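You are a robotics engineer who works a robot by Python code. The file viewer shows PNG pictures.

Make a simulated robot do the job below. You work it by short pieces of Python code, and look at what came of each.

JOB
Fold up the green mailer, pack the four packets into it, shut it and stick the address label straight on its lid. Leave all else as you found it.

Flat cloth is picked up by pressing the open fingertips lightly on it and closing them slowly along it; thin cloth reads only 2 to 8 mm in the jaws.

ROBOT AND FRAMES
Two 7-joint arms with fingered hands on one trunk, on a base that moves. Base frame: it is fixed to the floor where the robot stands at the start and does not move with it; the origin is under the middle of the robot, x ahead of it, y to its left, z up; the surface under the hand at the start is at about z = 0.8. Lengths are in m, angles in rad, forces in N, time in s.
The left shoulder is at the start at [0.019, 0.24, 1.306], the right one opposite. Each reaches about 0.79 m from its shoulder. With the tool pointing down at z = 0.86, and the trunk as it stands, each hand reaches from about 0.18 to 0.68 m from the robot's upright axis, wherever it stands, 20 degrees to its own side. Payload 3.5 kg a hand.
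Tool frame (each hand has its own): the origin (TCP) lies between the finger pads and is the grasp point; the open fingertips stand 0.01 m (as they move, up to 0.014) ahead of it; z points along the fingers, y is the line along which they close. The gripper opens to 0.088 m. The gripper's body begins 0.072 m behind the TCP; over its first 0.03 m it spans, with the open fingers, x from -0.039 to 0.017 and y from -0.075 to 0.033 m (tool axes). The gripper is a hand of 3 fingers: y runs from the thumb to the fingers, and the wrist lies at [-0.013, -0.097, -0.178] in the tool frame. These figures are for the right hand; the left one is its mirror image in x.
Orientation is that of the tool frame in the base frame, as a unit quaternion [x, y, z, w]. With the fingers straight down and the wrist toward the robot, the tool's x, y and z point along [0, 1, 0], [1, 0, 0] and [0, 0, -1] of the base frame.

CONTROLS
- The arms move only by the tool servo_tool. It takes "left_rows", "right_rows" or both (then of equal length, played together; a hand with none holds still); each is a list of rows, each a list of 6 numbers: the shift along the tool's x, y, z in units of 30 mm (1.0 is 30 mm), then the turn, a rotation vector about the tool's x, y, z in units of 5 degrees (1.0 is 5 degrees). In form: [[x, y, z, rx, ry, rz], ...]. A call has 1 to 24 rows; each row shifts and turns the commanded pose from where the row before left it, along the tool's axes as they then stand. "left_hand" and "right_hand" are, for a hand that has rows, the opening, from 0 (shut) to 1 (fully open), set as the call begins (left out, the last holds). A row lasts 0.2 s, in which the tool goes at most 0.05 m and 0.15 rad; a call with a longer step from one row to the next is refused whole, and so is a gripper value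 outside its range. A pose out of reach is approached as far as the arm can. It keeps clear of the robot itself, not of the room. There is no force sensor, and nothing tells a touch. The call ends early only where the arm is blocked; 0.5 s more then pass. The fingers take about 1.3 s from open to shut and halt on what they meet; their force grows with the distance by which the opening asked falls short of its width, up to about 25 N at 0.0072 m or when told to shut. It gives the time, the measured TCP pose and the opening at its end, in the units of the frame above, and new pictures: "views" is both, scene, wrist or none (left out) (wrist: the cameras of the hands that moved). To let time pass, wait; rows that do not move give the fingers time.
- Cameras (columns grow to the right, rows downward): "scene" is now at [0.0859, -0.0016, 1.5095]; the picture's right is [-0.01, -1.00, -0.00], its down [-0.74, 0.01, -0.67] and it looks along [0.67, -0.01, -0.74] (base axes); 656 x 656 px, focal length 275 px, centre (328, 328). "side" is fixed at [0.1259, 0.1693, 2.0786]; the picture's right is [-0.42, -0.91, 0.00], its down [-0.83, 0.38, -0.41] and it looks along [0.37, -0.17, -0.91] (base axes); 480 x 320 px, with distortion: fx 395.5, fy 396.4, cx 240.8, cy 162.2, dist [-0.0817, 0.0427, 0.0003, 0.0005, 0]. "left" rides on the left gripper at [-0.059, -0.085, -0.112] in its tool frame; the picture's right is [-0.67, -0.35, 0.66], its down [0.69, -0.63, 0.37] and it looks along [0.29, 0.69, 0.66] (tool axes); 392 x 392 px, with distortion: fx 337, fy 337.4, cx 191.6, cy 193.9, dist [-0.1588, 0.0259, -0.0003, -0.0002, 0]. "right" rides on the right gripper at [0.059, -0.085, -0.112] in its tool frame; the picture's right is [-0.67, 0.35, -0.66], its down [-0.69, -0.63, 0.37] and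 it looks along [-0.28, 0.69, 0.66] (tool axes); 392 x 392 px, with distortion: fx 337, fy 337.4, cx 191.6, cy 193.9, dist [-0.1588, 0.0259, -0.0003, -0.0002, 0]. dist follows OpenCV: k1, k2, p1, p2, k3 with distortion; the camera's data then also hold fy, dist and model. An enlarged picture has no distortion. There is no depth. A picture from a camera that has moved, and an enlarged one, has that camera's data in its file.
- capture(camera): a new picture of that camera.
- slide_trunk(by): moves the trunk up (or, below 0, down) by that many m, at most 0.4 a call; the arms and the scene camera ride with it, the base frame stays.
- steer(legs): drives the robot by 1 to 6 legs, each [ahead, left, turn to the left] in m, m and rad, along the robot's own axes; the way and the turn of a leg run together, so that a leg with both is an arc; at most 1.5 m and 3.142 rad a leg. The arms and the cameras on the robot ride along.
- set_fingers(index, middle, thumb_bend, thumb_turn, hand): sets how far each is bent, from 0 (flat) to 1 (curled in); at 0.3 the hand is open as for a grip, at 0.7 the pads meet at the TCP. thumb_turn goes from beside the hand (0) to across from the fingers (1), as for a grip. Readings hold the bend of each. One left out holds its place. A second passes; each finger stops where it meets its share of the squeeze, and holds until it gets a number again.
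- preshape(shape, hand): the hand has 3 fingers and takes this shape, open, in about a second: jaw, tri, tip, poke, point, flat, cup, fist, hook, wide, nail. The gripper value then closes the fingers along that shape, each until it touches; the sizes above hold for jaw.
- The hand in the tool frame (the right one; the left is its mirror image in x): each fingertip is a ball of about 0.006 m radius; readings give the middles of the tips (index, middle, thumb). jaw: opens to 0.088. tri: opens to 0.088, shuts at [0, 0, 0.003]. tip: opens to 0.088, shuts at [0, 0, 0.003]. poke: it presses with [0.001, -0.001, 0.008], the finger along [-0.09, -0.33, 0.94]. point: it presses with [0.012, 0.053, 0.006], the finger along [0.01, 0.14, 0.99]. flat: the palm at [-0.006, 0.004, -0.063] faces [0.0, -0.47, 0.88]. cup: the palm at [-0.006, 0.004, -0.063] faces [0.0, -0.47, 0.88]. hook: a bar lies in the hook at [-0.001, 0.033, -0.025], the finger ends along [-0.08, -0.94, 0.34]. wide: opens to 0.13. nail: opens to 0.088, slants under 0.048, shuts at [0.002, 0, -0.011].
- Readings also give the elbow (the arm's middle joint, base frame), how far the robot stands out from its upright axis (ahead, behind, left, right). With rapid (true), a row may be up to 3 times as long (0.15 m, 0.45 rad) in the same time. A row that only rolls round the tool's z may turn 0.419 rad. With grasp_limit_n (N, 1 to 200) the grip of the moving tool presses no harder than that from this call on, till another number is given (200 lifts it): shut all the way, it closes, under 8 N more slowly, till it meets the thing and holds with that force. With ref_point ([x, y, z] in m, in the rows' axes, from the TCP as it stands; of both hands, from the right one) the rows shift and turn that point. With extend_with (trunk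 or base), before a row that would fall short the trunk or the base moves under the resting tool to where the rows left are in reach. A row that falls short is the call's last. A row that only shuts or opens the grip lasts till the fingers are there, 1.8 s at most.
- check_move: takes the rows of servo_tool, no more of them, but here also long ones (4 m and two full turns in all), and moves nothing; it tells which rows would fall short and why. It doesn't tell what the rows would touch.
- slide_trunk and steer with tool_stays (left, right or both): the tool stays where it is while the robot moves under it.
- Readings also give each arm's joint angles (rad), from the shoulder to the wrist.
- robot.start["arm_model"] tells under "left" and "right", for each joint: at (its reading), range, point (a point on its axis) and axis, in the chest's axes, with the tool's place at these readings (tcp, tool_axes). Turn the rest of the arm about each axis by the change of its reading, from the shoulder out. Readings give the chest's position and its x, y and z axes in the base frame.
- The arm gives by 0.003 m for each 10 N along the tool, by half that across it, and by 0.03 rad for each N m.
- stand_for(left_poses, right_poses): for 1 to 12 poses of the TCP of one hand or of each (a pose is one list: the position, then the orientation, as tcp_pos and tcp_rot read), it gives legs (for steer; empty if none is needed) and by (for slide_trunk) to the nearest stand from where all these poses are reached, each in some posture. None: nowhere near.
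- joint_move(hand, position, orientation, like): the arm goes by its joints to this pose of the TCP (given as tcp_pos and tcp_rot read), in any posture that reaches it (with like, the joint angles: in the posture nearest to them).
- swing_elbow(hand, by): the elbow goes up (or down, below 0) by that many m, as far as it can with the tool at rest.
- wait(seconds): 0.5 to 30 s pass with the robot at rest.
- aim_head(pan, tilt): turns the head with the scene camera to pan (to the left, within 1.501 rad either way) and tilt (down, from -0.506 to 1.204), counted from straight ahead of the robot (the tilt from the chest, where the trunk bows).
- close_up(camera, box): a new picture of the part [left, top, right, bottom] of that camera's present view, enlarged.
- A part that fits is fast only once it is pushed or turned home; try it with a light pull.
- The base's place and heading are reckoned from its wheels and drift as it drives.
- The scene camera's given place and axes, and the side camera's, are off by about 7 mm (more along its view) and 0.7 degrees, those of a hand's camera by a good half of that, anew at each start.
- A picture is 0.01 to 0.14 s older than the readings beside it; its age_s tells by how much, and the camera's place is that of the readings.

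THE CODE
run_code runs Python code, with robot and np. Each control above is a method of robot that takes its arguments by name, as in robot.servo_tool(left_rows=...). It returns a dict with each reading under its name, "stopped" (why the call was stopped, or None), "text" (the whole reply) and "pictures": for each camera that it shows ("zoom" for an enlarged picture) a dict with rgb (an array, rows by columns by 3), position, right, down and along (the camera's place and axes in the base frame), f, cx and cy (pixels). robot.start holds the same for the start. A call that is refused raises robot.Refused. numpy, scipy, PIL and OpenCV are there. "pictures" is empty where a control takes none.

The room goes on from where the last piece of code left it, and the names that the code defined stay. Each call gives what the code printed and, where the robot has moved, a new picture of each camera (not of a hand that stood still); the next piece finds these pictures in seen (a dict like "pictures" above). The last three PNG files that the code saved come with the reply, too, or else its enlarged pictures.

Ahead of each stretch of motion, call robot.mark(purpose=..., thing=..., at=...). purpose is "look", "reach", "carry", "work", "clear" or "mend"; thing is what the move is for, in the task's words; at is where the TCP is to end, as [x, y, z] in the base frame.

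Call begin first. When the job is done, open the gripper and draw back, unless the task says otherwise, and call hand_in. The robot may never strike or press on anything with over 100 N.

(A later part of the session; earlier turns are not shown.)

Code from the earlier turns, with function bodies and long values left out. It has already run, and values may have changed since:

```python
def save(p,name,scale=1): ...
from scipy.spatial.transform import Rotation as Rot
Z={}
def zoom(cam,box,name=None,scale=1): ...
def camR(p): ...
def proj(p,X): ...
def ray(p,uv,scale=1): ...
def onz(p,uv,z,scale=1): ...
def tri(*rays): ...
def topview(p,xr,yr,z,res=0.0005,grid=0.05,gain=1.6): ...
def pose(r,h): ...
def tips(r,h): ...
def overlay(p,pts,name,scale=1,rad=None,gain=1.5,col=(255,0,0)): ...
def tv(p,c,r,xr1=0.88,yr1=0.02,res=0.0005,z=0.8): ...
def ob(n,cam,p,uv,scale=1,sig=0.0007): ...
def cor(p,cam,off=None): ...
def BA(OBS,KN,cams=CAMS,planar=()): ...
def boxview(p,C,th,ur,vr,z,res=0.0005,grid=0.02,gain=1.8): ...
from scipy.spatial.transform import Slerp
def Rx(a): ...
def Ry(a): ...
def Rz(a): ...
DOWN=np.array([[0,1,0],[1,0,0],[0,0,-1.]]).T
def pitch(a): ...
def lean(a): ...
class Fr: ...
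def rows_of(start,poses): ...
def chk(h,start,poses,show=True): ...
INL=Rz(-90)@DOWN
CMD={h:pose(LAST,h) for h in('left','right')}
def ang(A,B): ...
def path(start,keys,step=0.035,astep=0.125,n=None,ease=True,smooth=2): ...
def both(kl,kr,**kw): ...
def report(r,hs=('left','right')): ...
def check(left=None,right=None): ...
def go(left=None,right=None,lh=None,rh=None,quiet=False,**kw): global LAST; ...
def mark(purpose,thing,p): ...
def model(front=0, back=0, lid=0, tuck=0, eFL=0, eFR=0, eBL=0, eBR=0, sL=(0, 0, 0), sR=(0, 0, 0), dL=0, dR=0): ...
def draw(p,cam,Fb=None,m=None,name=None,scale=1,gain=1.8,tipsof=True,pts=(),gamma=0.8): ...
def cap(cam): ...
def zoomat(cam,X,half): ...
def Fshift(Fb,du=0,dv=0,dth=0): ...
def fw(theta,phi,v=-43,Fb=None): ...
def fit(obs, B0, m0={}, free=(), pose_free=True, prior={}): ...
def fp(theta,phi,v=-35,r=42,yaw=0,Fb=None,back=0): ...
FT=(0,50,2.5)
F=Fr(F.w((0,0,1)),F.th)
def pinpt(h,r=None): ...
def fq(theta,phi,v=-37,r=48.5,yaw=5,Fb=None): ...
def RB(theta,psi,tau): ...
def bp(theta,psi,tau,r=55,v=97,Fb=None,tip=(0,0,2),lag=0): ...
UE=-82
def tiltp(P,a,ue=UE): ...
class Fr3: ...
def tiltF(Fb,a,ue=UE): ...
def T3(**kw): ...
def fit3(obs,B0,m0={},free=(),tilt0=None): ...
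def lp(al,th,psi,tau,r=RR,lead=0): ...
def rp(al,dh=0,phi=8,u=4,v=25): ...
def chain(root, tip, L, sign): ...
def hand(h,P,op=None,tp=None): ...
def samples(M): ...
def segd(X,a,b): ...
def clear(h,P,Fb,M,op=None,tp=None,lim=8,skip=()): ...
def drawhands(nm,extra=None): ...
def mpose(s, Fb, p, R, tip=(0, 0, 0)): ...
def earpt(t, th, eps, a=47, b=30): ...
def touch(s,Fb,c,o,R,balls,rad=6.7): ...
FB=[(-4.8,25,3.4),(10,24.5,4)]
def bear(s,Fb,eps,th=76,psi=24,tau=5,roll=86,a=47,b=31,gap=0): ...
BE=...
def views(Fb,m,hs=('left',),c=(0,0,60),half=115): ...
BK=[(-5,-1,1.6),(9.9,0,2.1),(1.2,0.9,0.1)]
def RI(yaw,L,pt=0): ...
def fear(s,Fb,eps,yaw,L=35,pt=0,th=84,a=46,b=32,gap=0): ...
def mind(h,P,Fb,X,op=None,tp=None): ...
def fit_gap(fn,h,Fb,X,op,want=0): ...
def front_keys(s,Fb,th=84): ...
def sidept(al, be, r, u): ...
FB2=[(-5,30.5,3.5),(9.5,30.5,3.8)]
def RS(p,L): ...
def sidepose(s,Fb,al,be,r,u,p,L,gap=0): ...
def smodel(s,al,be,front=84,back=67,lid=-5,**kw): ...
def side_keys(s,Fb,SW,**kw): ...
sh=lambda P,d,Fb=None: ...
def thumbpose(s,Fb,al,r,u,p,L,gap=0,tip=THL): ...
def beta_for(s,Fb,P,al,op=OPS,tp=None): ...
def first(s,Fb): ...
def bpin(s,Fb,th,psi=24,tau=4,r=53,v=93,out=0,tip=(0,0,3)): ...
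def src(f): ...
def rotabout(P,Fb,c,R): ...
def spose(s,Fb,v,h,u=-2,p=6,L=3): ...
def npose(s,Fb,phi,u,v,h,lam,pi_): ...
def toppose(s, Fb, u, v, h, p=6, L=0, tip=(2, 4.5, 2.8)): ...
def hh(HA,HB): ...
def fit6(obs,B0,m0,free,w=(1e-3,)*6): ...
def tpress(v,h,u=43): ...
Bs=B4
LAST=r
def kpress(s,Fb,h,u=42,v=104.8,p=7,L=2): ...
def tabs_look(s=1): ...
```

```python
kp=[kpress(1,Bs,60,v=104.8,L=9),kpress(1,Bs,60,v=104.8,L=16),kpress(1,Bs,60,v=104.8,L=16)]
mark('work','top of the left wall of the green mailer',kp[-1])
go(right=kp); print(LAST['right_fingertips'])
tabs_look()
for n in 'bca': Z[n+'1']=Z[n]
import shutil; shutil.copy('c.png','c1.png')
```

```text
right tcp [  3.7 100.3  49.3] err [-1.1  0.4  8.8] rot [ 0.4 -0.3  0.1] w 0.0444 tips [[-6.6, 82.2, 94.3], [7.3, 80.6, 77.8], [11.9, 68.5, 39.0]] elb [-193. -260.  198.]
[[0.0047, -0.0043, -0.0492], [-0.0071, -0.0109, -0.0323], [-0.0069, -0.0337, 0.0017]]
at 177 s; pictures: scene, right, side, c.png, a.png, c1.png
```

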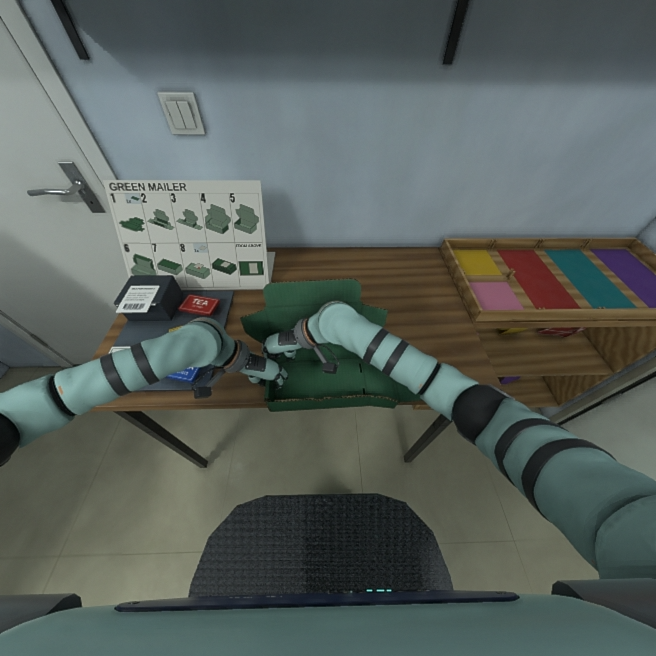

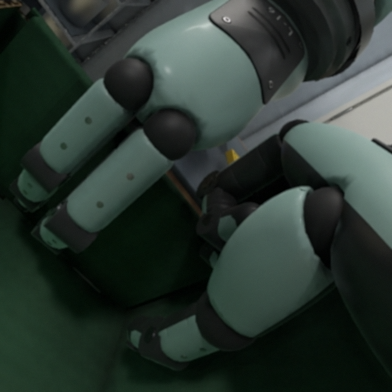

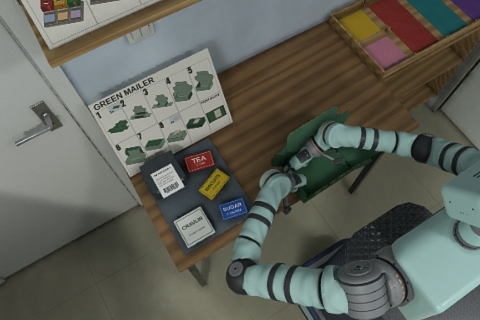

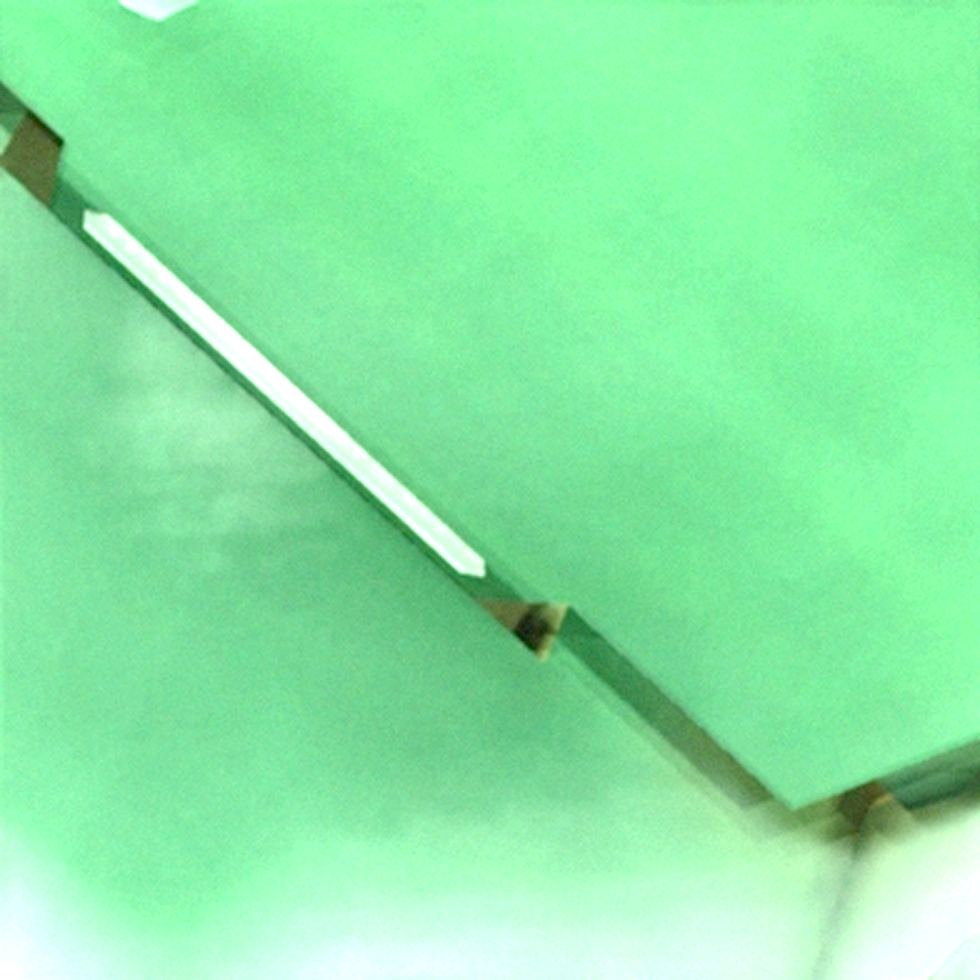

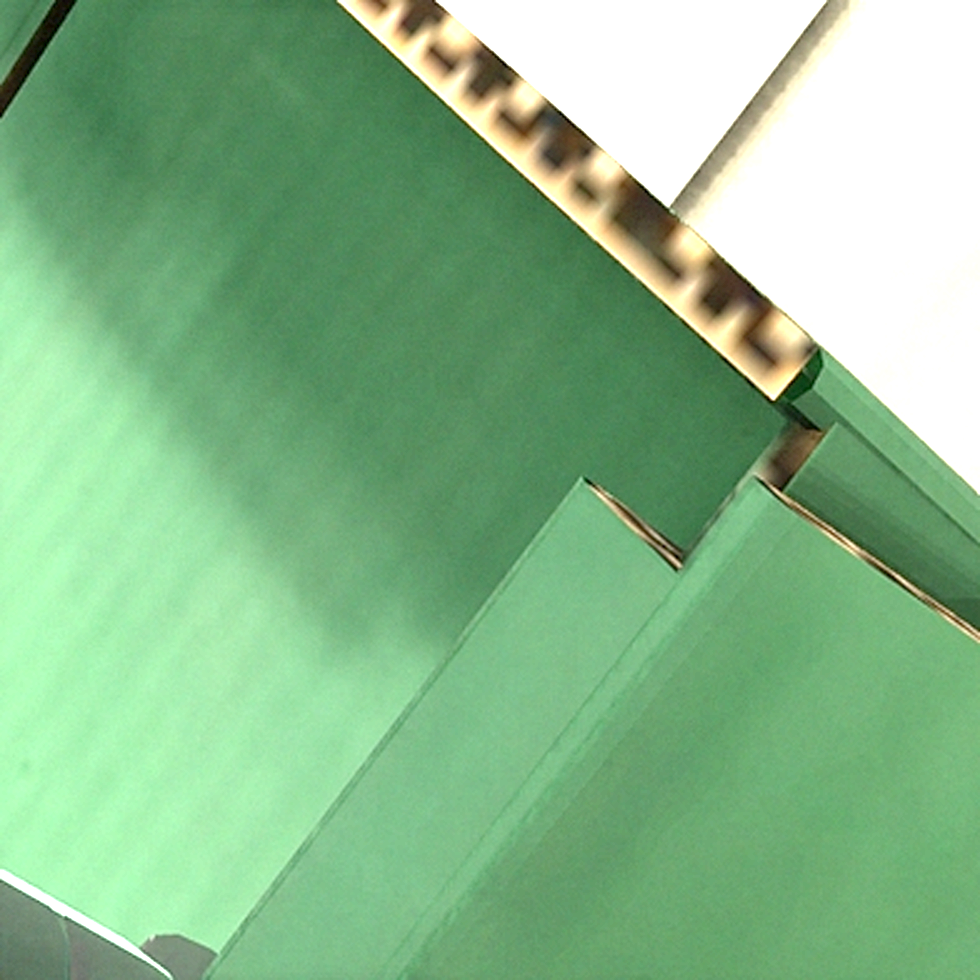

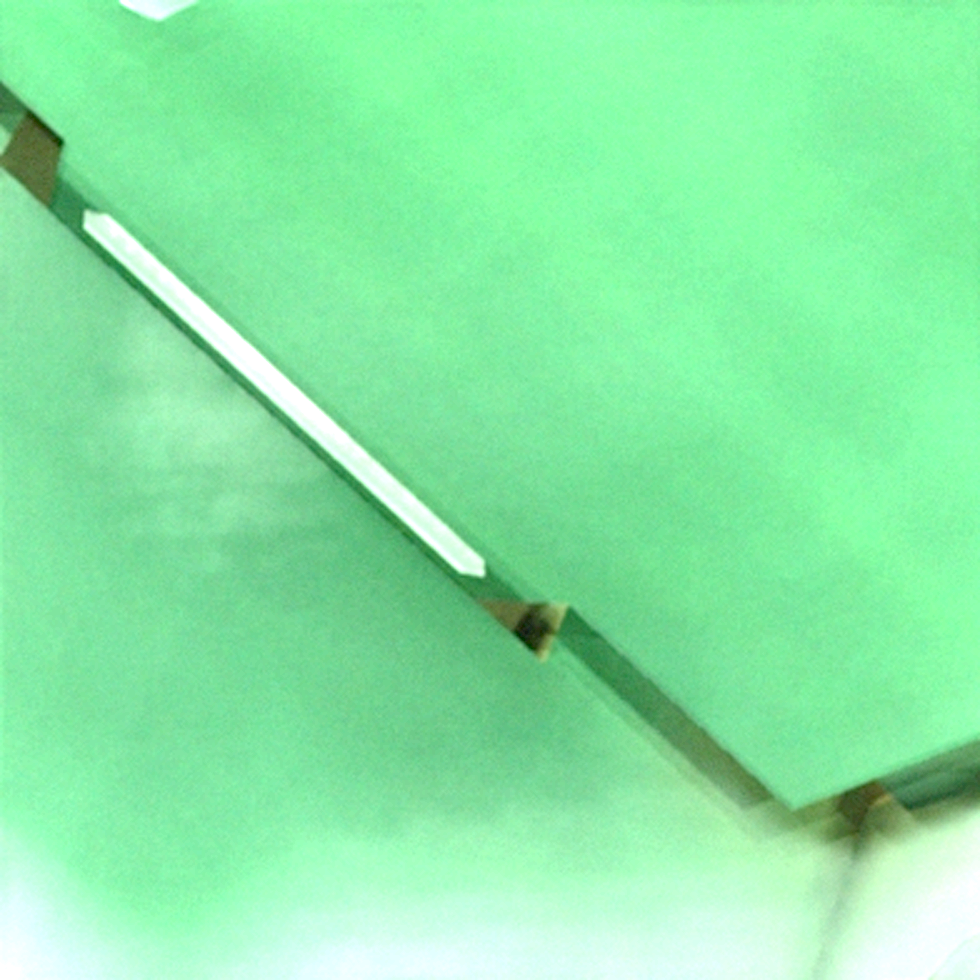

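```python
kp=[kpress(1,Bs,76,v=103,L=16),kpress(1,Bs,100,u=36,v=85,p=10,L=18)]
mark('clear','left wall of the green mailer',kp[-1])
go(right=path(CMD['right'],kp,step=0.02))
go(left=[sh(CMD['left'],(0,-2,3),Bs)],lh=0.32,grasp_limit_n=200)
r=robot.wait(seconds=0.6); LAST=r; report(r)
draw(zoomat('scene',Bs.w((-45,100,35)),17),'scene',None,None,'b',1.6,gain=2.8,tipsof=False,gamma=0.7)
draw(zoomat('right',Bs.w((30,104,20)),90),'right',None,None,'c',2.5,5,tipsof=False,gamma=0.7)
draw(cap('left'),'left',None,None,'a',2.5,3.5,tipsof=False)
```

```text
right tcp [ 0.4 81.1 80.6] err [0.1 0.5 0.1] rot [-0.1 -0.1 -0. ] w 0.0444 tips [[-12.2, 62.0, 124.6], [2.7, 58.7, 108.9], [8.6, 49.5, 69.8]] elb [-195. -291.  198.]
left tcp [-46.1 103.7  25. ] err [ 1.6 -0.7 -0.8] rot [-0.1 -0.3 -0. ] w 0.0124 tips [[-52.2, 91.3, 21.9], [-37.0, 90.1, 22.3], [-47.2, 111.8, 23.3]] elb [-231.  421.  251.]
left tcp [-46.  103.7  25.1] err [ 1.7 -0.7 -0.7] rot [-0.1 -0.3 -0. ] w 0.0294 tips [[-51.1, 83.8, 21.4], [-36.3, 83.8, 23.2], [-46.0, 124.4, 22.9]] elb [-231.  421.  251.]
right tcp [ 0.5 81.5 80.2] err [ 0.1  0.9 -0.3] rot [-0.1 -0.1 -0. ] w 0.0444 tips [[-12.2, 62.4, 124.2], [2.7, 59.1, 108.5], [8.1, 50.6, 68.3]] elb [-197. -290.  195.]
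at 179 s; pictures: scene, right, left, side, b.png, c.png, a.png
```

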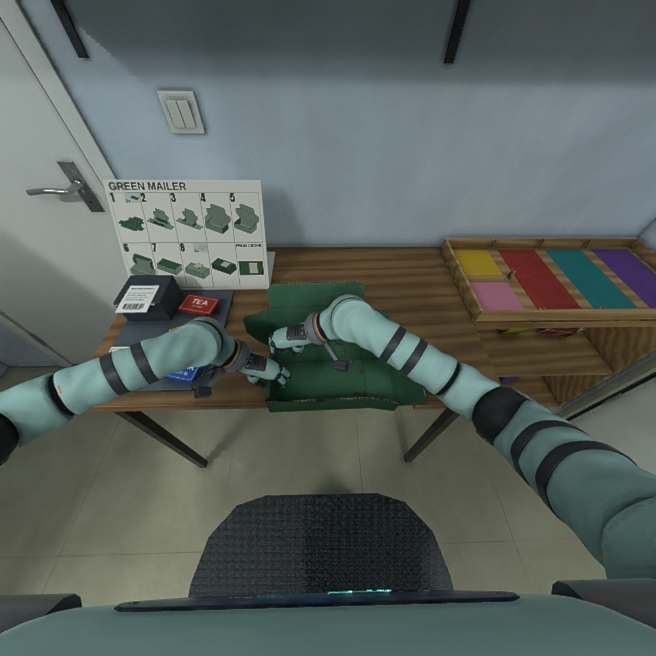

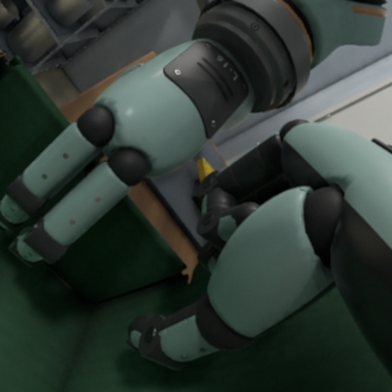

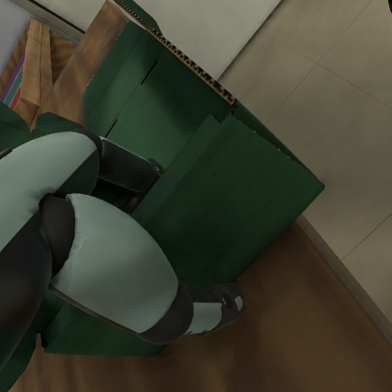

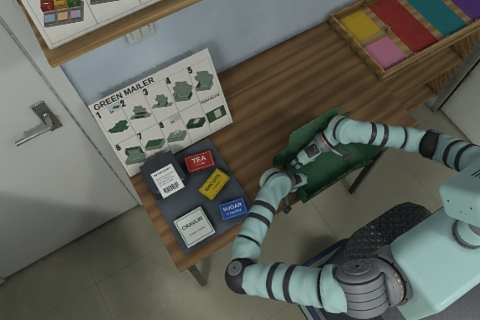

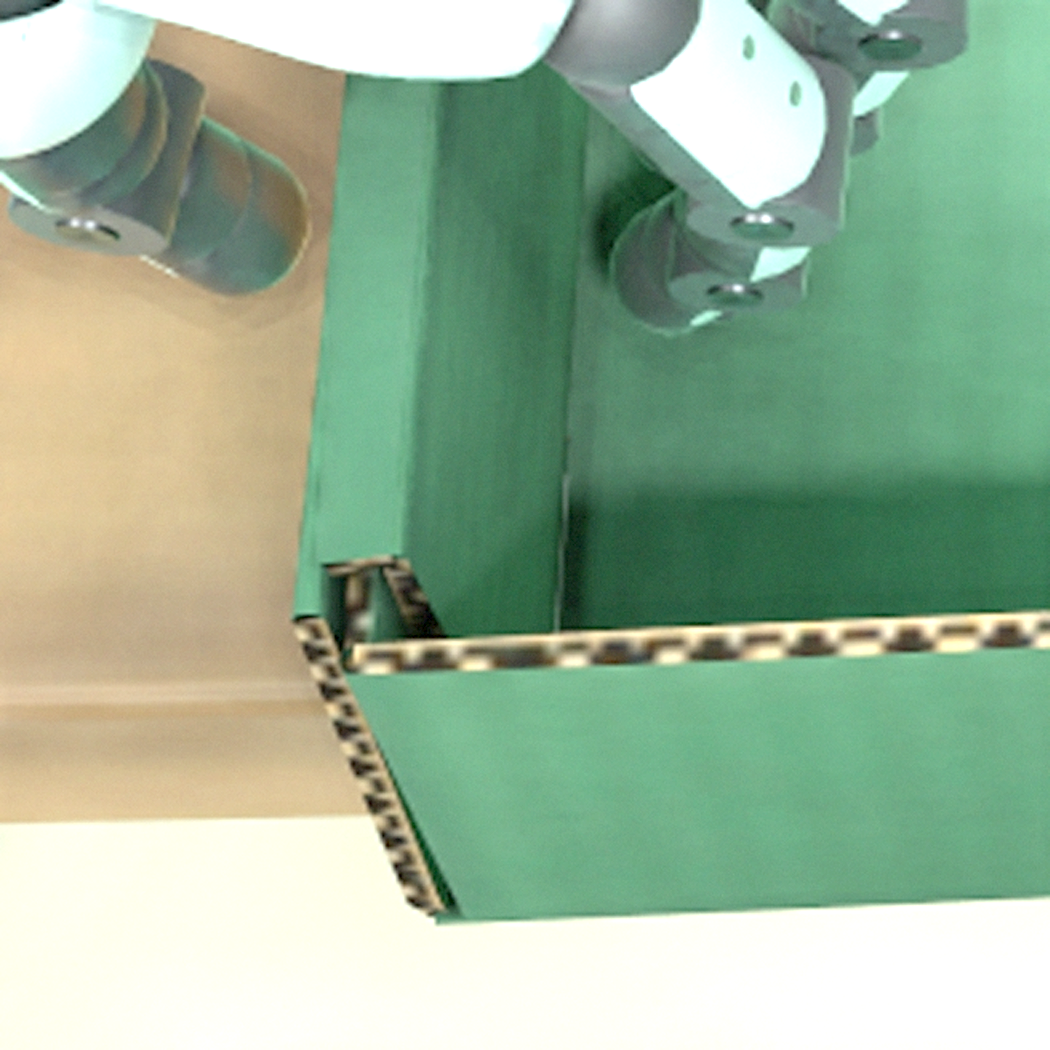

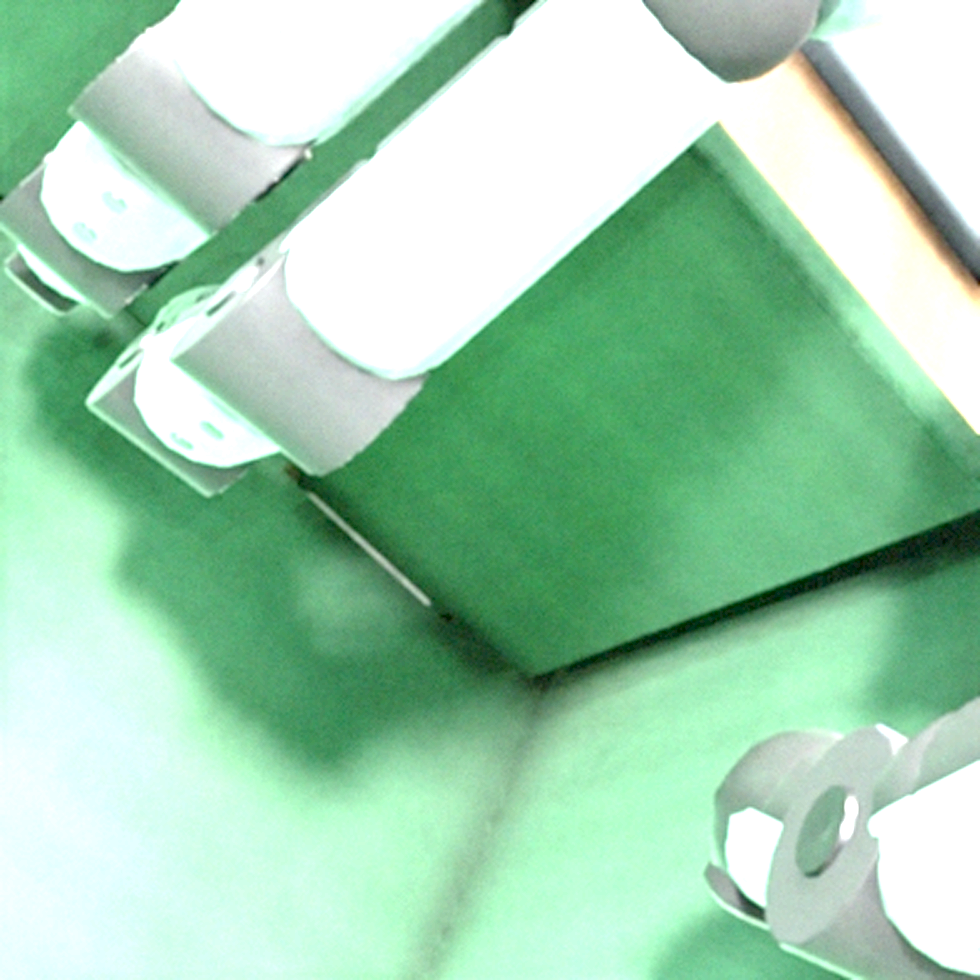

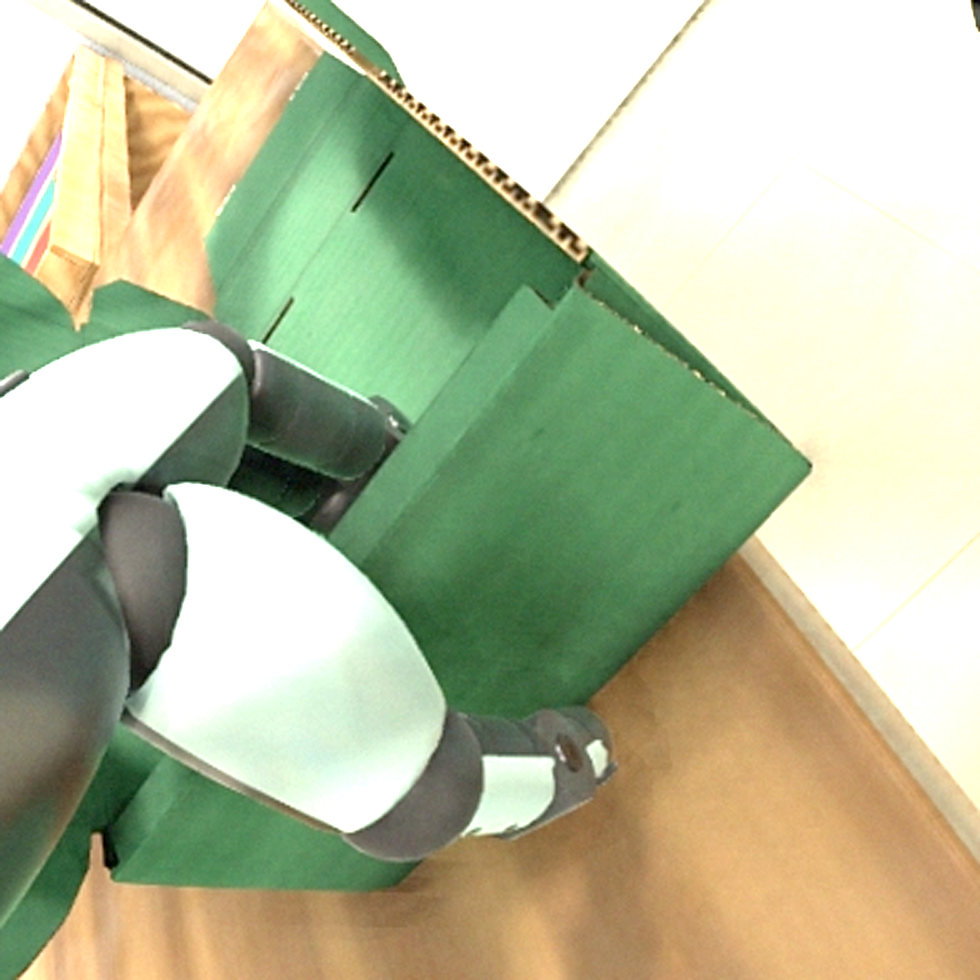

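```python
draw(zoomat('scene',Bs.w((-30,-10,40)),85),'scene',None,None,'d',1.6,gain=2.2,tipsof=False)
draw(zoom('scene',[400,220,620,440]),'scene',None,None,'e',1.5,gain=1.8,tipsof=False)
draw(zoom('side',[300,0,480,120]),'side',None,None,'s',2.5,gain=1.8,tipsof=False)
```

```text
at 179 s; pictures: d.png, e.png, s.png
```

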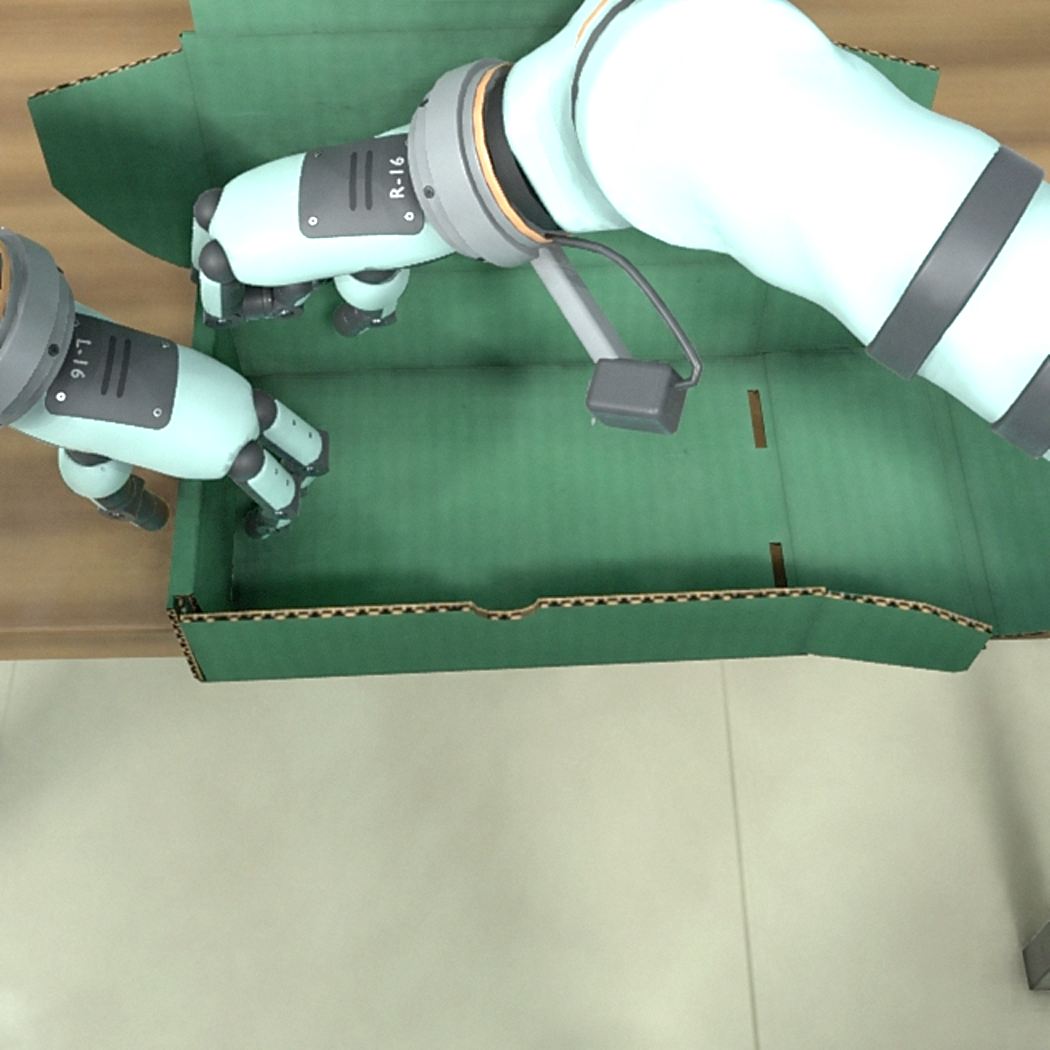

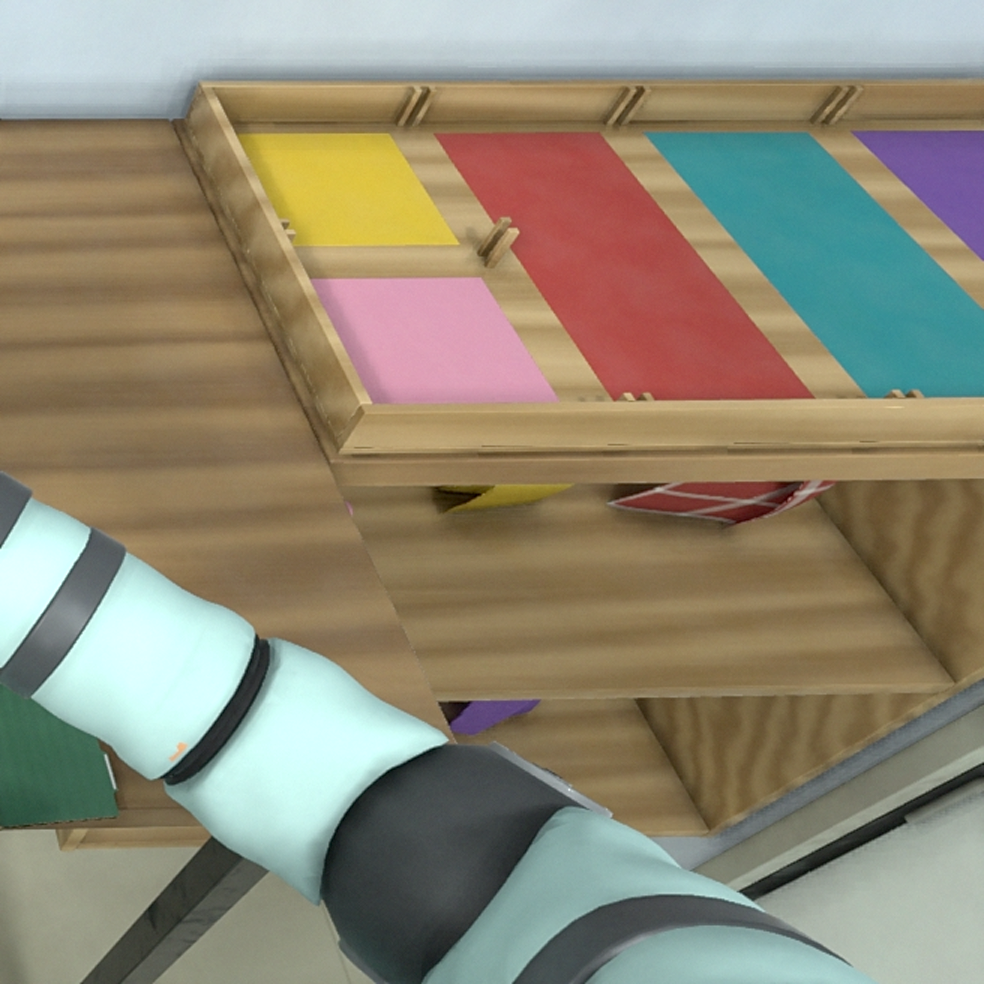

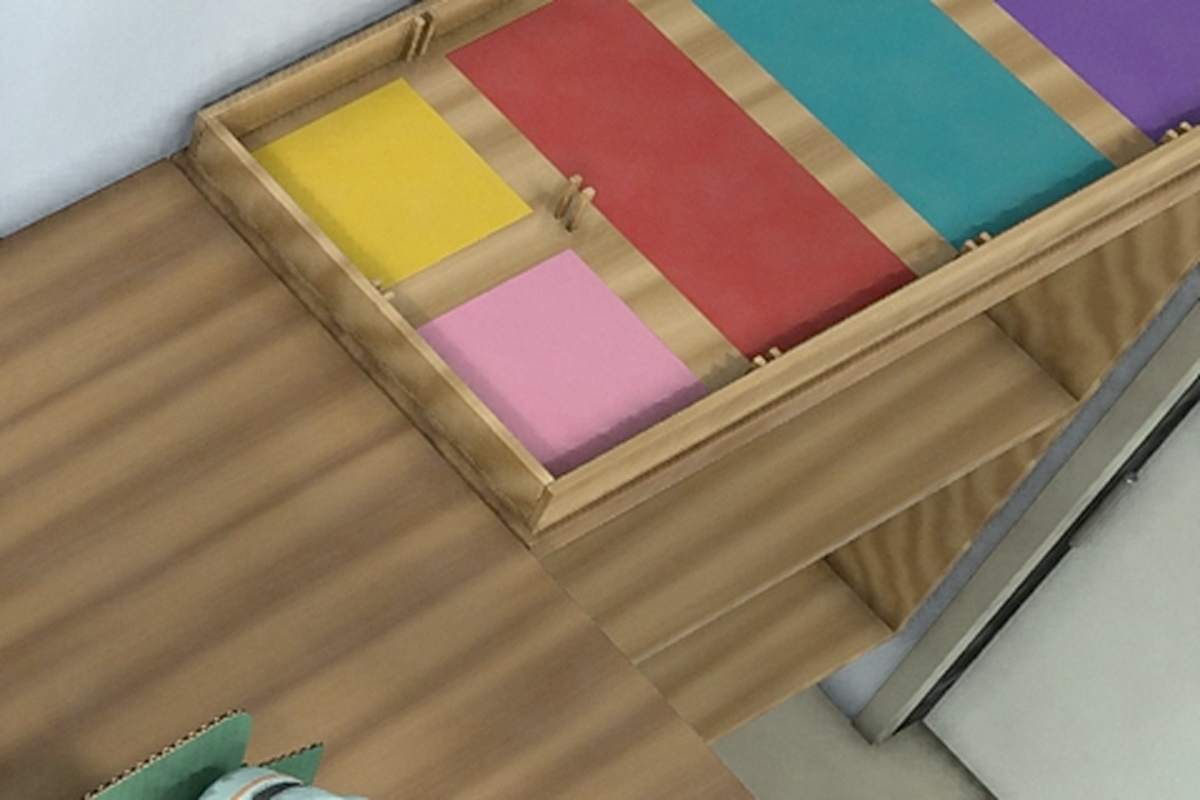

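```python
print('tray top corner'); X=T3(e=(362,405),s=(547,486)); print('tray bottom'); X=T3(e=(338,455),s=(536,531))
obs=[('d',(757,419),'slot-11','c'),('d',(826,591),'front',1),('d',(538,602),'front',2),('d',(471,606),'front',4),('d',(181,619),'front',5),('d',(191,597),'iL',0),('d',(173,611),'oL',3),('d',(183,33),'lid',2),('d',(28,98),'dL',5),('d',(939,69),'dR',5),('d',(991,630),'eFR',3),('d',(809,653),'front',0),('d',(206,681),'front',6)]
B4,m4=fit(obs,Bs,dict(front=86,back=84,lid=-5,eFR=-10,sL=[88,80,102],sR=[0,0,0]),free=('front','back','eFR',('sL',0),'dL','dR'))
print(FT,FB,BK,FB2)
```

```text
tray top corner
[ 169.4 -462.4   27.7] [1.5 1.5]
tray bottom
[ 163.7 -464.9  -14.2] [0. 0.]
box in F [-34.7  -5.8   0. ] yaw 1.44 {'front': np.float64(86.4), 'back': np.float64(88.0), 'lid': np.int64(-5), 'eFR': np.float64(-9.9), 'sL': array([ 89.9,  80. , 102. ]), 'sR': array([0, 0, 0]), 'dL': np.float64(0.6), 'dR': np.float64(0.8)} res [[0.4, 0.2], [0.3, -0.3], [0.3, 0.3], [0.6, -0.1], [-0.4, -0.0], [0.3, -0.1], [-0.3, 0.3], [0.1, 0.0], [-0.1, -0.0], [-0.2, 0.1], [0.6, -0.0], [-3.0, 0.2], [1.4, -0.1]]
(0, 50, 2.5) [(-4.8, 25, 3.4), (10, 24.5, 4)] [(-5, -1, 1.6), (9.9, 0, 2.1), (1.2, 0.9, 0.1)] [(-5, 30.5, 3.5), (9.5, 30.5, 3.8)]
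at 179 s; pictures: none, as the robot has not moved
```

```python
Bs=B4
def lp(Fb,dh=0,phi=-4,u=-1,v=6): return Fb.pose((u,v,7.5+dh),pitch(phi)@DOWN,FT)
TM=np.array(FT,float)
def lsw(phi,u,v,h,pi_): return Bs.pose((u,v,h),Ry(pi_)@Rz(phi)@INL,TM)
kl=[lsw(8,-8,56,22,-4),lsw(30,-13,52,21,-1),lsw(55,-14,46,19,2),lsw(76,-8,30,17,4),lp(Bs,7)]
MB=model(86,87,-4,eFL=90,eBL=90,sL=(89,80,101),eFR=-10,eBR=-4)
pre=bear(-1,Bs,-5,87,24,5,86,gap=8); zt=pre[1][:,2]
R0_=CMD['right']; sl=Slerp([0,1],Rot.from_matrix([R0_[1],pre[1]]))
kr=[(Bs.w((22,20,105)),sl(0.12).as_matrix()),(Bs.w((5,-90,105)),sl(0.55).as_matrix()),(Bs.w((18,-170,85)),sl(0.9).as_matrix()),(pre[0]-zt*0.04,pre[1]),pre]
pr=path(R0_,kr,step=0.04,astep=0.14)
pl=[CMD['left']]*3+path(CMD['left'],kl,step=0.03,astep=0.14)
print(len(pl),len(pr))
for i in range(max(len(pl),len(pr))):
    A=pl[min(i,len(pl)-1)]; B=pr[min(i,len(pr)-1)]
    print(i,np.round(Bs.b(A[0])),clear('left',A,Bs,MB,op=min(1,0.32+0.15*(i+1)),lim=5)[:3],np.round(Bs.b(B[0])),clear('right',B,Bs,MB,op=0.42,lim=6)[:3],hh(hand('left',A,1),hand('right',B,0.42)))
check(pl,pr)
```

```text
16 16
0 [-10. 111.  26.] [] [33. 68. 87.] [] (9, 'palm', 'idx1')
1 [-10. 111.  26.] [] [ 25.  32. 100.] [] (24, 'palm', 'idx2')
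2 [-10. 111.  26.] [] [ 20.   8. 105.] [] (45, 'palm', 'idx2')
3 [-12. 109.  25.] [] [ 17. -11. 105.] [] (57, 'mid0', 'idx2')
4 [-17. 105.  24.] [] [ 14. -30. 105.] [] (70, 'mid0', 'idx2')
5 [-25. 101.  24.] [] [ 11. -49. 105.] [] (86, 'mid0', 'idx2')
6 [-33.  98.  23.] [] [  8. -68. 105.] [] (104, 'mid0', 'idx2')
7 [-40.  93.  23.] [(4, 'th0', 'oL')] [  5. -87. 105.] [] (122, 'mid0', 'idx2')
8 [-45.  87.  23.] [(-3, 'th0', 'oL'), (-1, 'th0', 'front'), (0, 'th0', 'eFL')] [   7. -104.  101.] [] (136, 'idx0', 'idx2')
9 [-50.  80.  23.] [(0, 'th0', 'front'), (1, 'th0', 'eFL'), (2, 'th0', 'oL')] [  10. -121.   97.] [(6, 'mid0', 'dR')] (151, 'idx0', 'idx2')
10 [-55.  74.  23.] [] [  13. -138.   93.] [(1, 'mid0', 'dR'), (2, 'mid1', 'dR')] (167, 'idx0', 'idx2')
11 [-55.  62.  23.] [] [  16. -155.   89.] [] (177, 'idx0', 'idx2')
12 [-56.  50.  23.] [] [  22. -172.   83.] [] (189, 'idx0', 'idx2')
13 [-55.  36.  22.] [] [  52. -187.   63.] [] (197, 'idx0', 'th2')
14 [-52.  16.  21.] [] [  63. -175.   46.] [] (173, 'idx0', 'th2')
15 [-51.   6.  20.] [] [  61. -158.   38.] [] (148, 'idx1', 'th2')
CHECK: every row is in reach
at 179 s; pictures: scene, side
```

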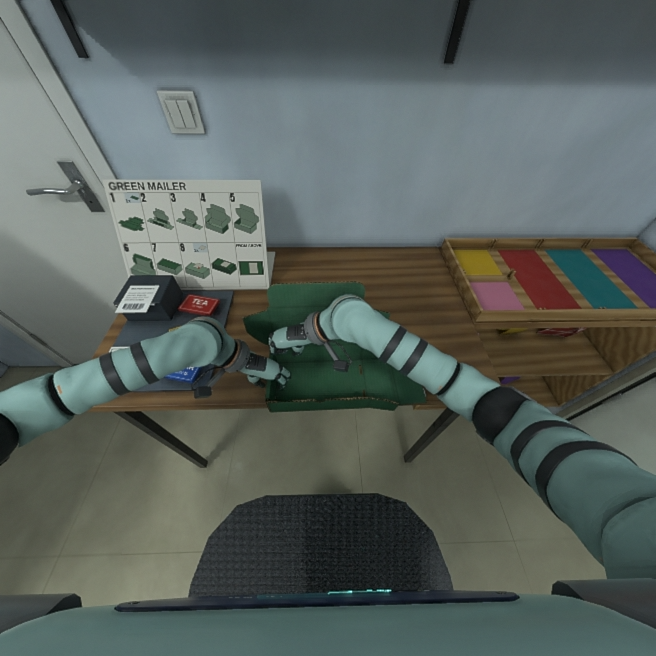

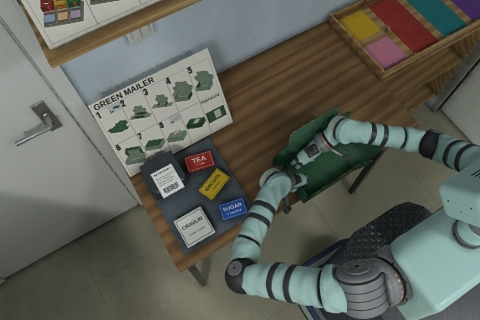

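```python
kl=[lsw(8,-8,56,30,-4),lsw(30,-15,54,36,-1),lsw(55,-17,48,35,2),lsw(76,-8,30,26,4),lp(Bs,8)]
kr=[(Bs.w((20,20,105)),sl(0.12).as_matrix()),(Bs.w((-3,-90,103)),sl(0.55).as_matrix()),(Bs.w((10,-175,83)),sl(0.9).as_matrix()),(pre[0]-zt*0.04,pre[1]),pre]
pr=path(R0_,kr,step=0.04,astep=0.14)
pl=[CMD['left']]*3+path(CMD['left'],kl,step=0.03,astep=0.14)
n=max(len(pl),len(pr)); pl+= [pl[-1]]*(n-len(pl)); pr+=[pr[-1]]*(n-len(pr))
pr+=[bear(-1,Bs,-5,87,24,5,86,gap=0),bear(-1,Bs,-5,87,24,5,86,gap=-7)]
pl+=[pl[-1],pl[-1],pl[-1],lp(Bs,0),lp(Bs,-5)]
mark('reach','right back ear and base of the green mailer',pr[-1])
go(pl,pr,lh=1.0,rh=0.42)
print(LAST['right_fingertips'],LAST['right_shape'])
views(Bs,MB,hs=('right',),c=(-37,-40,50),half=110)
```

```text
left tcp [-83.2  -1.5  15. ] err [ 2.3 -0.4  6.5] rot [ 0.2 -1.7  0.3] w 0.0824 tips [[-34.8, -4.9, 11.2], [-33.5, 9.7, 10.5], [-133.7, -2.7, 15.7]] elb [-297.  255.  125.]
right tcp [  12.5 -165.2   41. ] err [-2.9 -1.5  2.3] rot [ 0.1 -0.2 -0.2] w 0.0369 tips [[36.9, -158.1, 42.0], [36.3, -163.5, 29.1], [-12.5, -165.8, 43.4]] elb [-325. -430.  178.]
[[0.0051, 0.0248, 0.0028], [-0.0089, 0.0249, 0.0031], [0.0007, -0.025, 0.0018]] jaw
at 185 s; pictures: scene, right, left, side, b.png, c.png
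```

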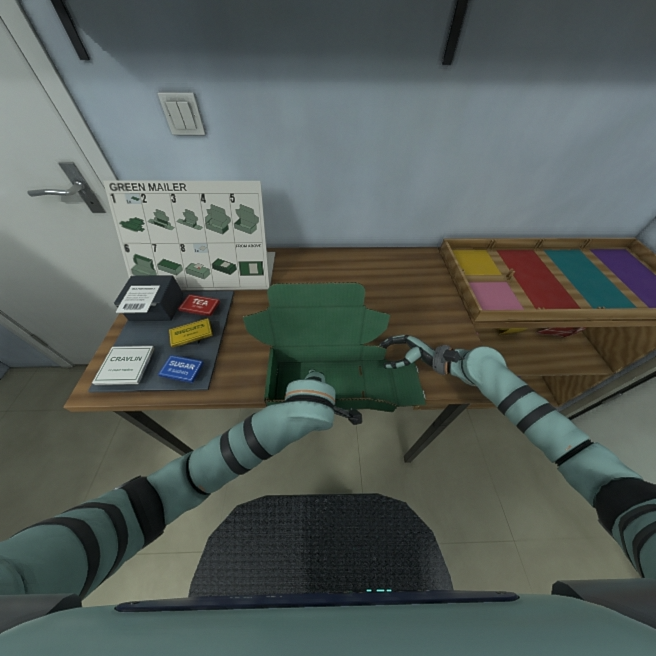

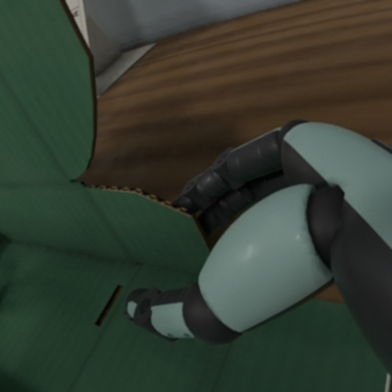

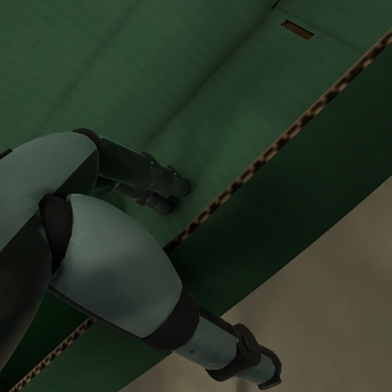

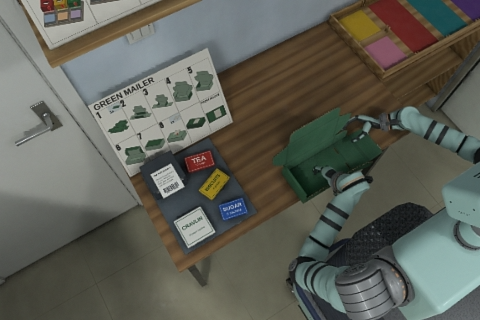

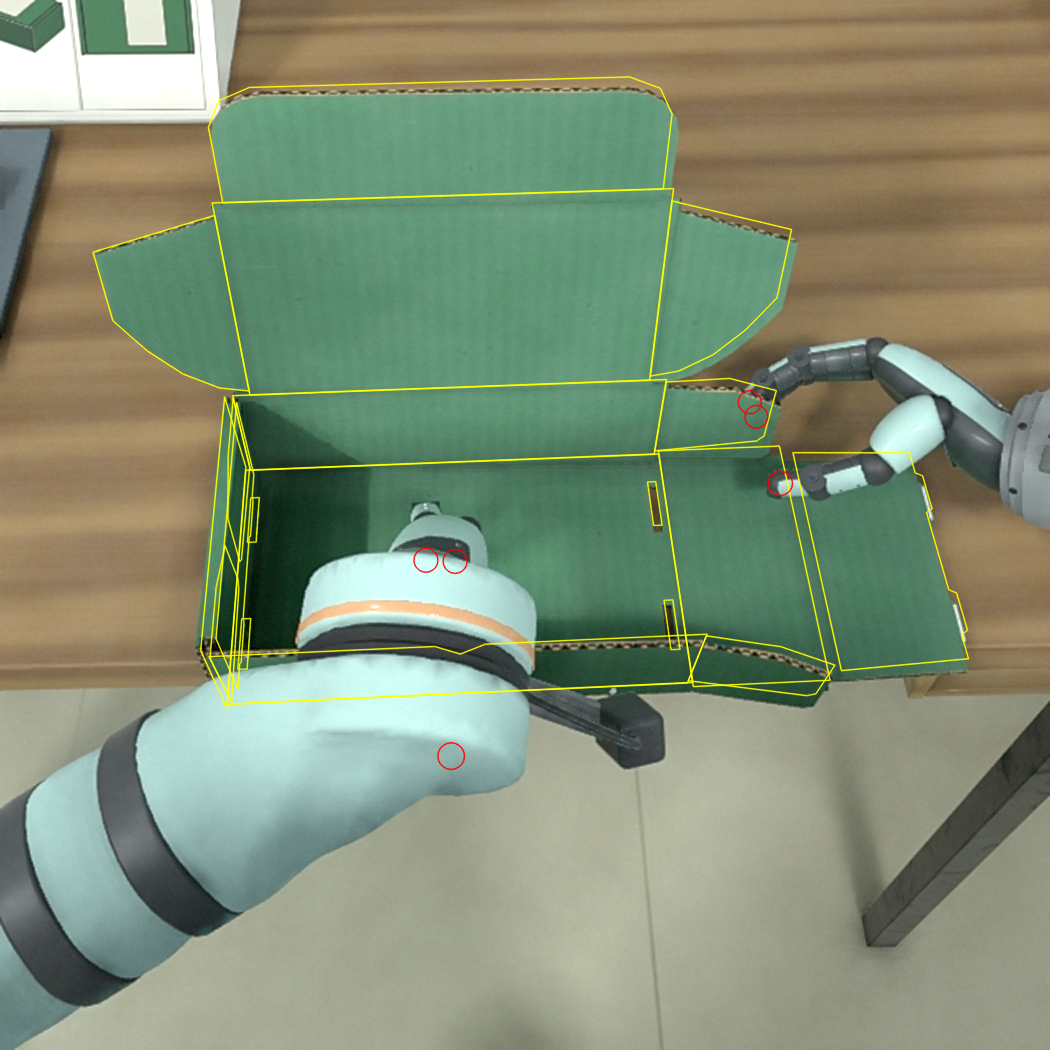

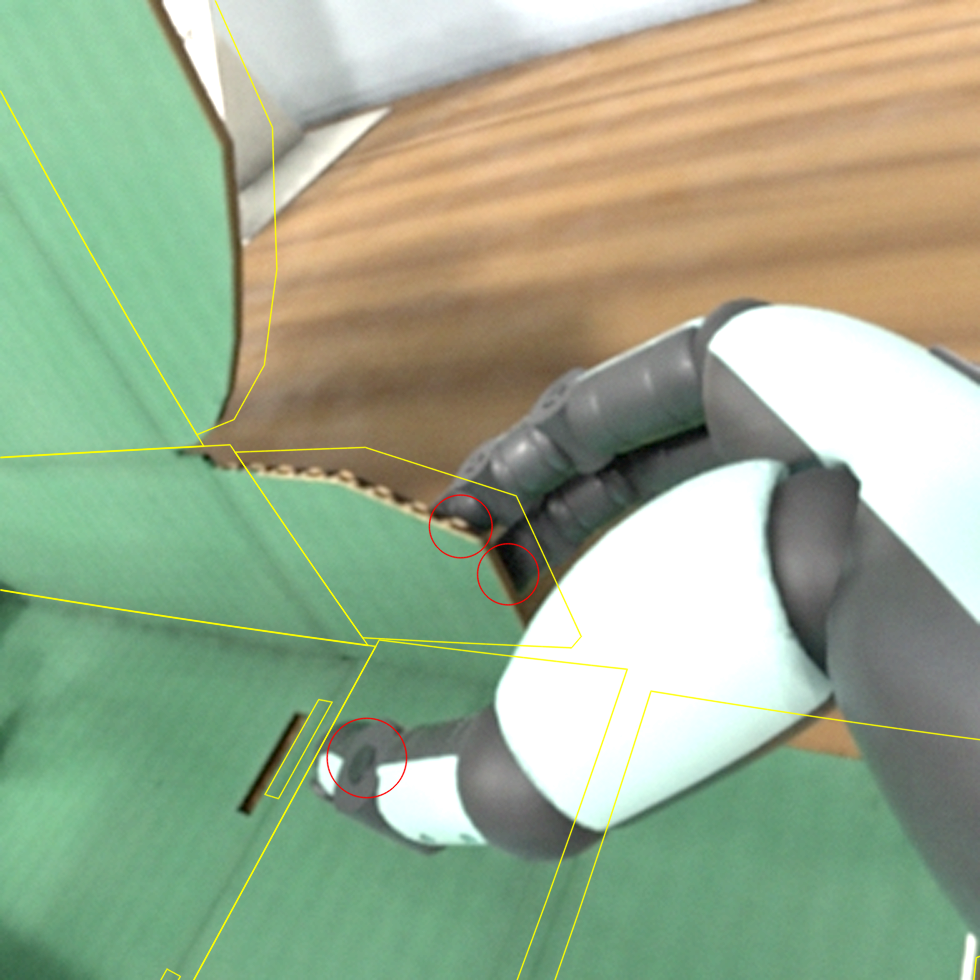

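```python
obs=[('b',(656,513),'slot-11','c'),('b',(706,643),'front',1),('b',(209,654),'front',5),('b',(202,650),'oL',3),('b',(213,204),'lid',2),('b',(95,254),'dL',5),('b',(797,241),'dR',5),('b',(831,676),'eFR',3),('b',(967,671),'iR',11),('c',(272,763),'slot-11','c'),('c',(208,458),'back',1),('c',(486,542),'eBR',3)]
B4,m4=fit(obs,Bs,dict(front=86,back=87,lid=-4,eFR=-10,sL=[89,80,102],sR=[0,0,0]),free=('front','back','eFR','eBR'))
print('edge at right side wall: box u =',UE-F.b(B4.w((0,-167,0)))[0])
ks=[bear(-1,B4,e,86,psi,tau,roll) for e,psi,tau,roll,gp in BE[1:]]
HLf=hand('left',pose(LAST,'left'),tp=LAST['left_fingertips'])
for (e,*_),P in zip(BE[1:],ks):
    print(e,np.round(B4.b(P[0])),clear('right',P,B4,model(86,86,-4,eFL=90,eBL=90,sL=(89,80,101),eFR=-10,eBR=e),op=0.42,lim=4),hh(HLf,hand('right',P,0.42)))
pr=path(CMD['right'],ks,step=0.016,astep=0.1); print(len(pr)); check(right=pr)
```

```text
box in F [-37.6  -5.2   0. ] yaw 0.43 {'front': np.float64(87.4), 'back': np.float64(87.2), 'lid': np.int64(-4), 'eFR': np.float64(-10.4), 'sL': array([ 89,  80, 102]), 'sR': array([0, 0, 0]), 'eBR': np.float64(2.1)} res [[-0.3, -0.9], [-1.0, -0.8], [-1.8, 0.6], [-2.6, 1.1], [0.2, 1.0], [-0.4, -0.2], [-0.6, -0.5], [0.7, 0.0], [0.9, 1.1], [3.8, 0.4], [2.0, 0.8], [1.1, 0.7]]
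edge at right side wall: box u = -45.6470680683654
15 [  37. -159.   40.] [(0, 'idx2', 'eBR'), (0, 'mid2', 'eBR')] (144, 'idx0', 'th2')
35 [  22. -154.   40.] [(0, 'idx2', 'eBR'), (3, 'mid2', 'eBR')] (139, 'idx1', 'th2')
55 [   8. -145.   39.] [(0, 'idx2', 'eBR')] (129, 'idx0', 'idx2')
75 [  -1. -131.   40.] [(0, 'idx2', 'eBR')] (114, 'idx0', 'idx2')
95 [  -6. -114.   40.] [(1, 'idx2', 'eBR')] (95, 'cam', 'cam')
115 [ -5. -97.  39.] [(1, 'idx2', 'eBR')] (71, 'cam', 'cam')
135 [  2. -80.  38.] [(1, 'idx2', 'eBR'), (3, 'idx1', 'eBR')] (45, 'cam', 'cam')
154 [ 13. -65.  36.] [(0, 'idx1', 'eBR'), (1, 'idx2', 'eBR'), (1, 'mid1', 'eBR'), (2, 'mid2', 'eBR'), (2, 'ring', 'eFR')] (16, 'cam', 'cam')
10
CHECK: every row is in reach
at 185 s; pictures: scene, side
```

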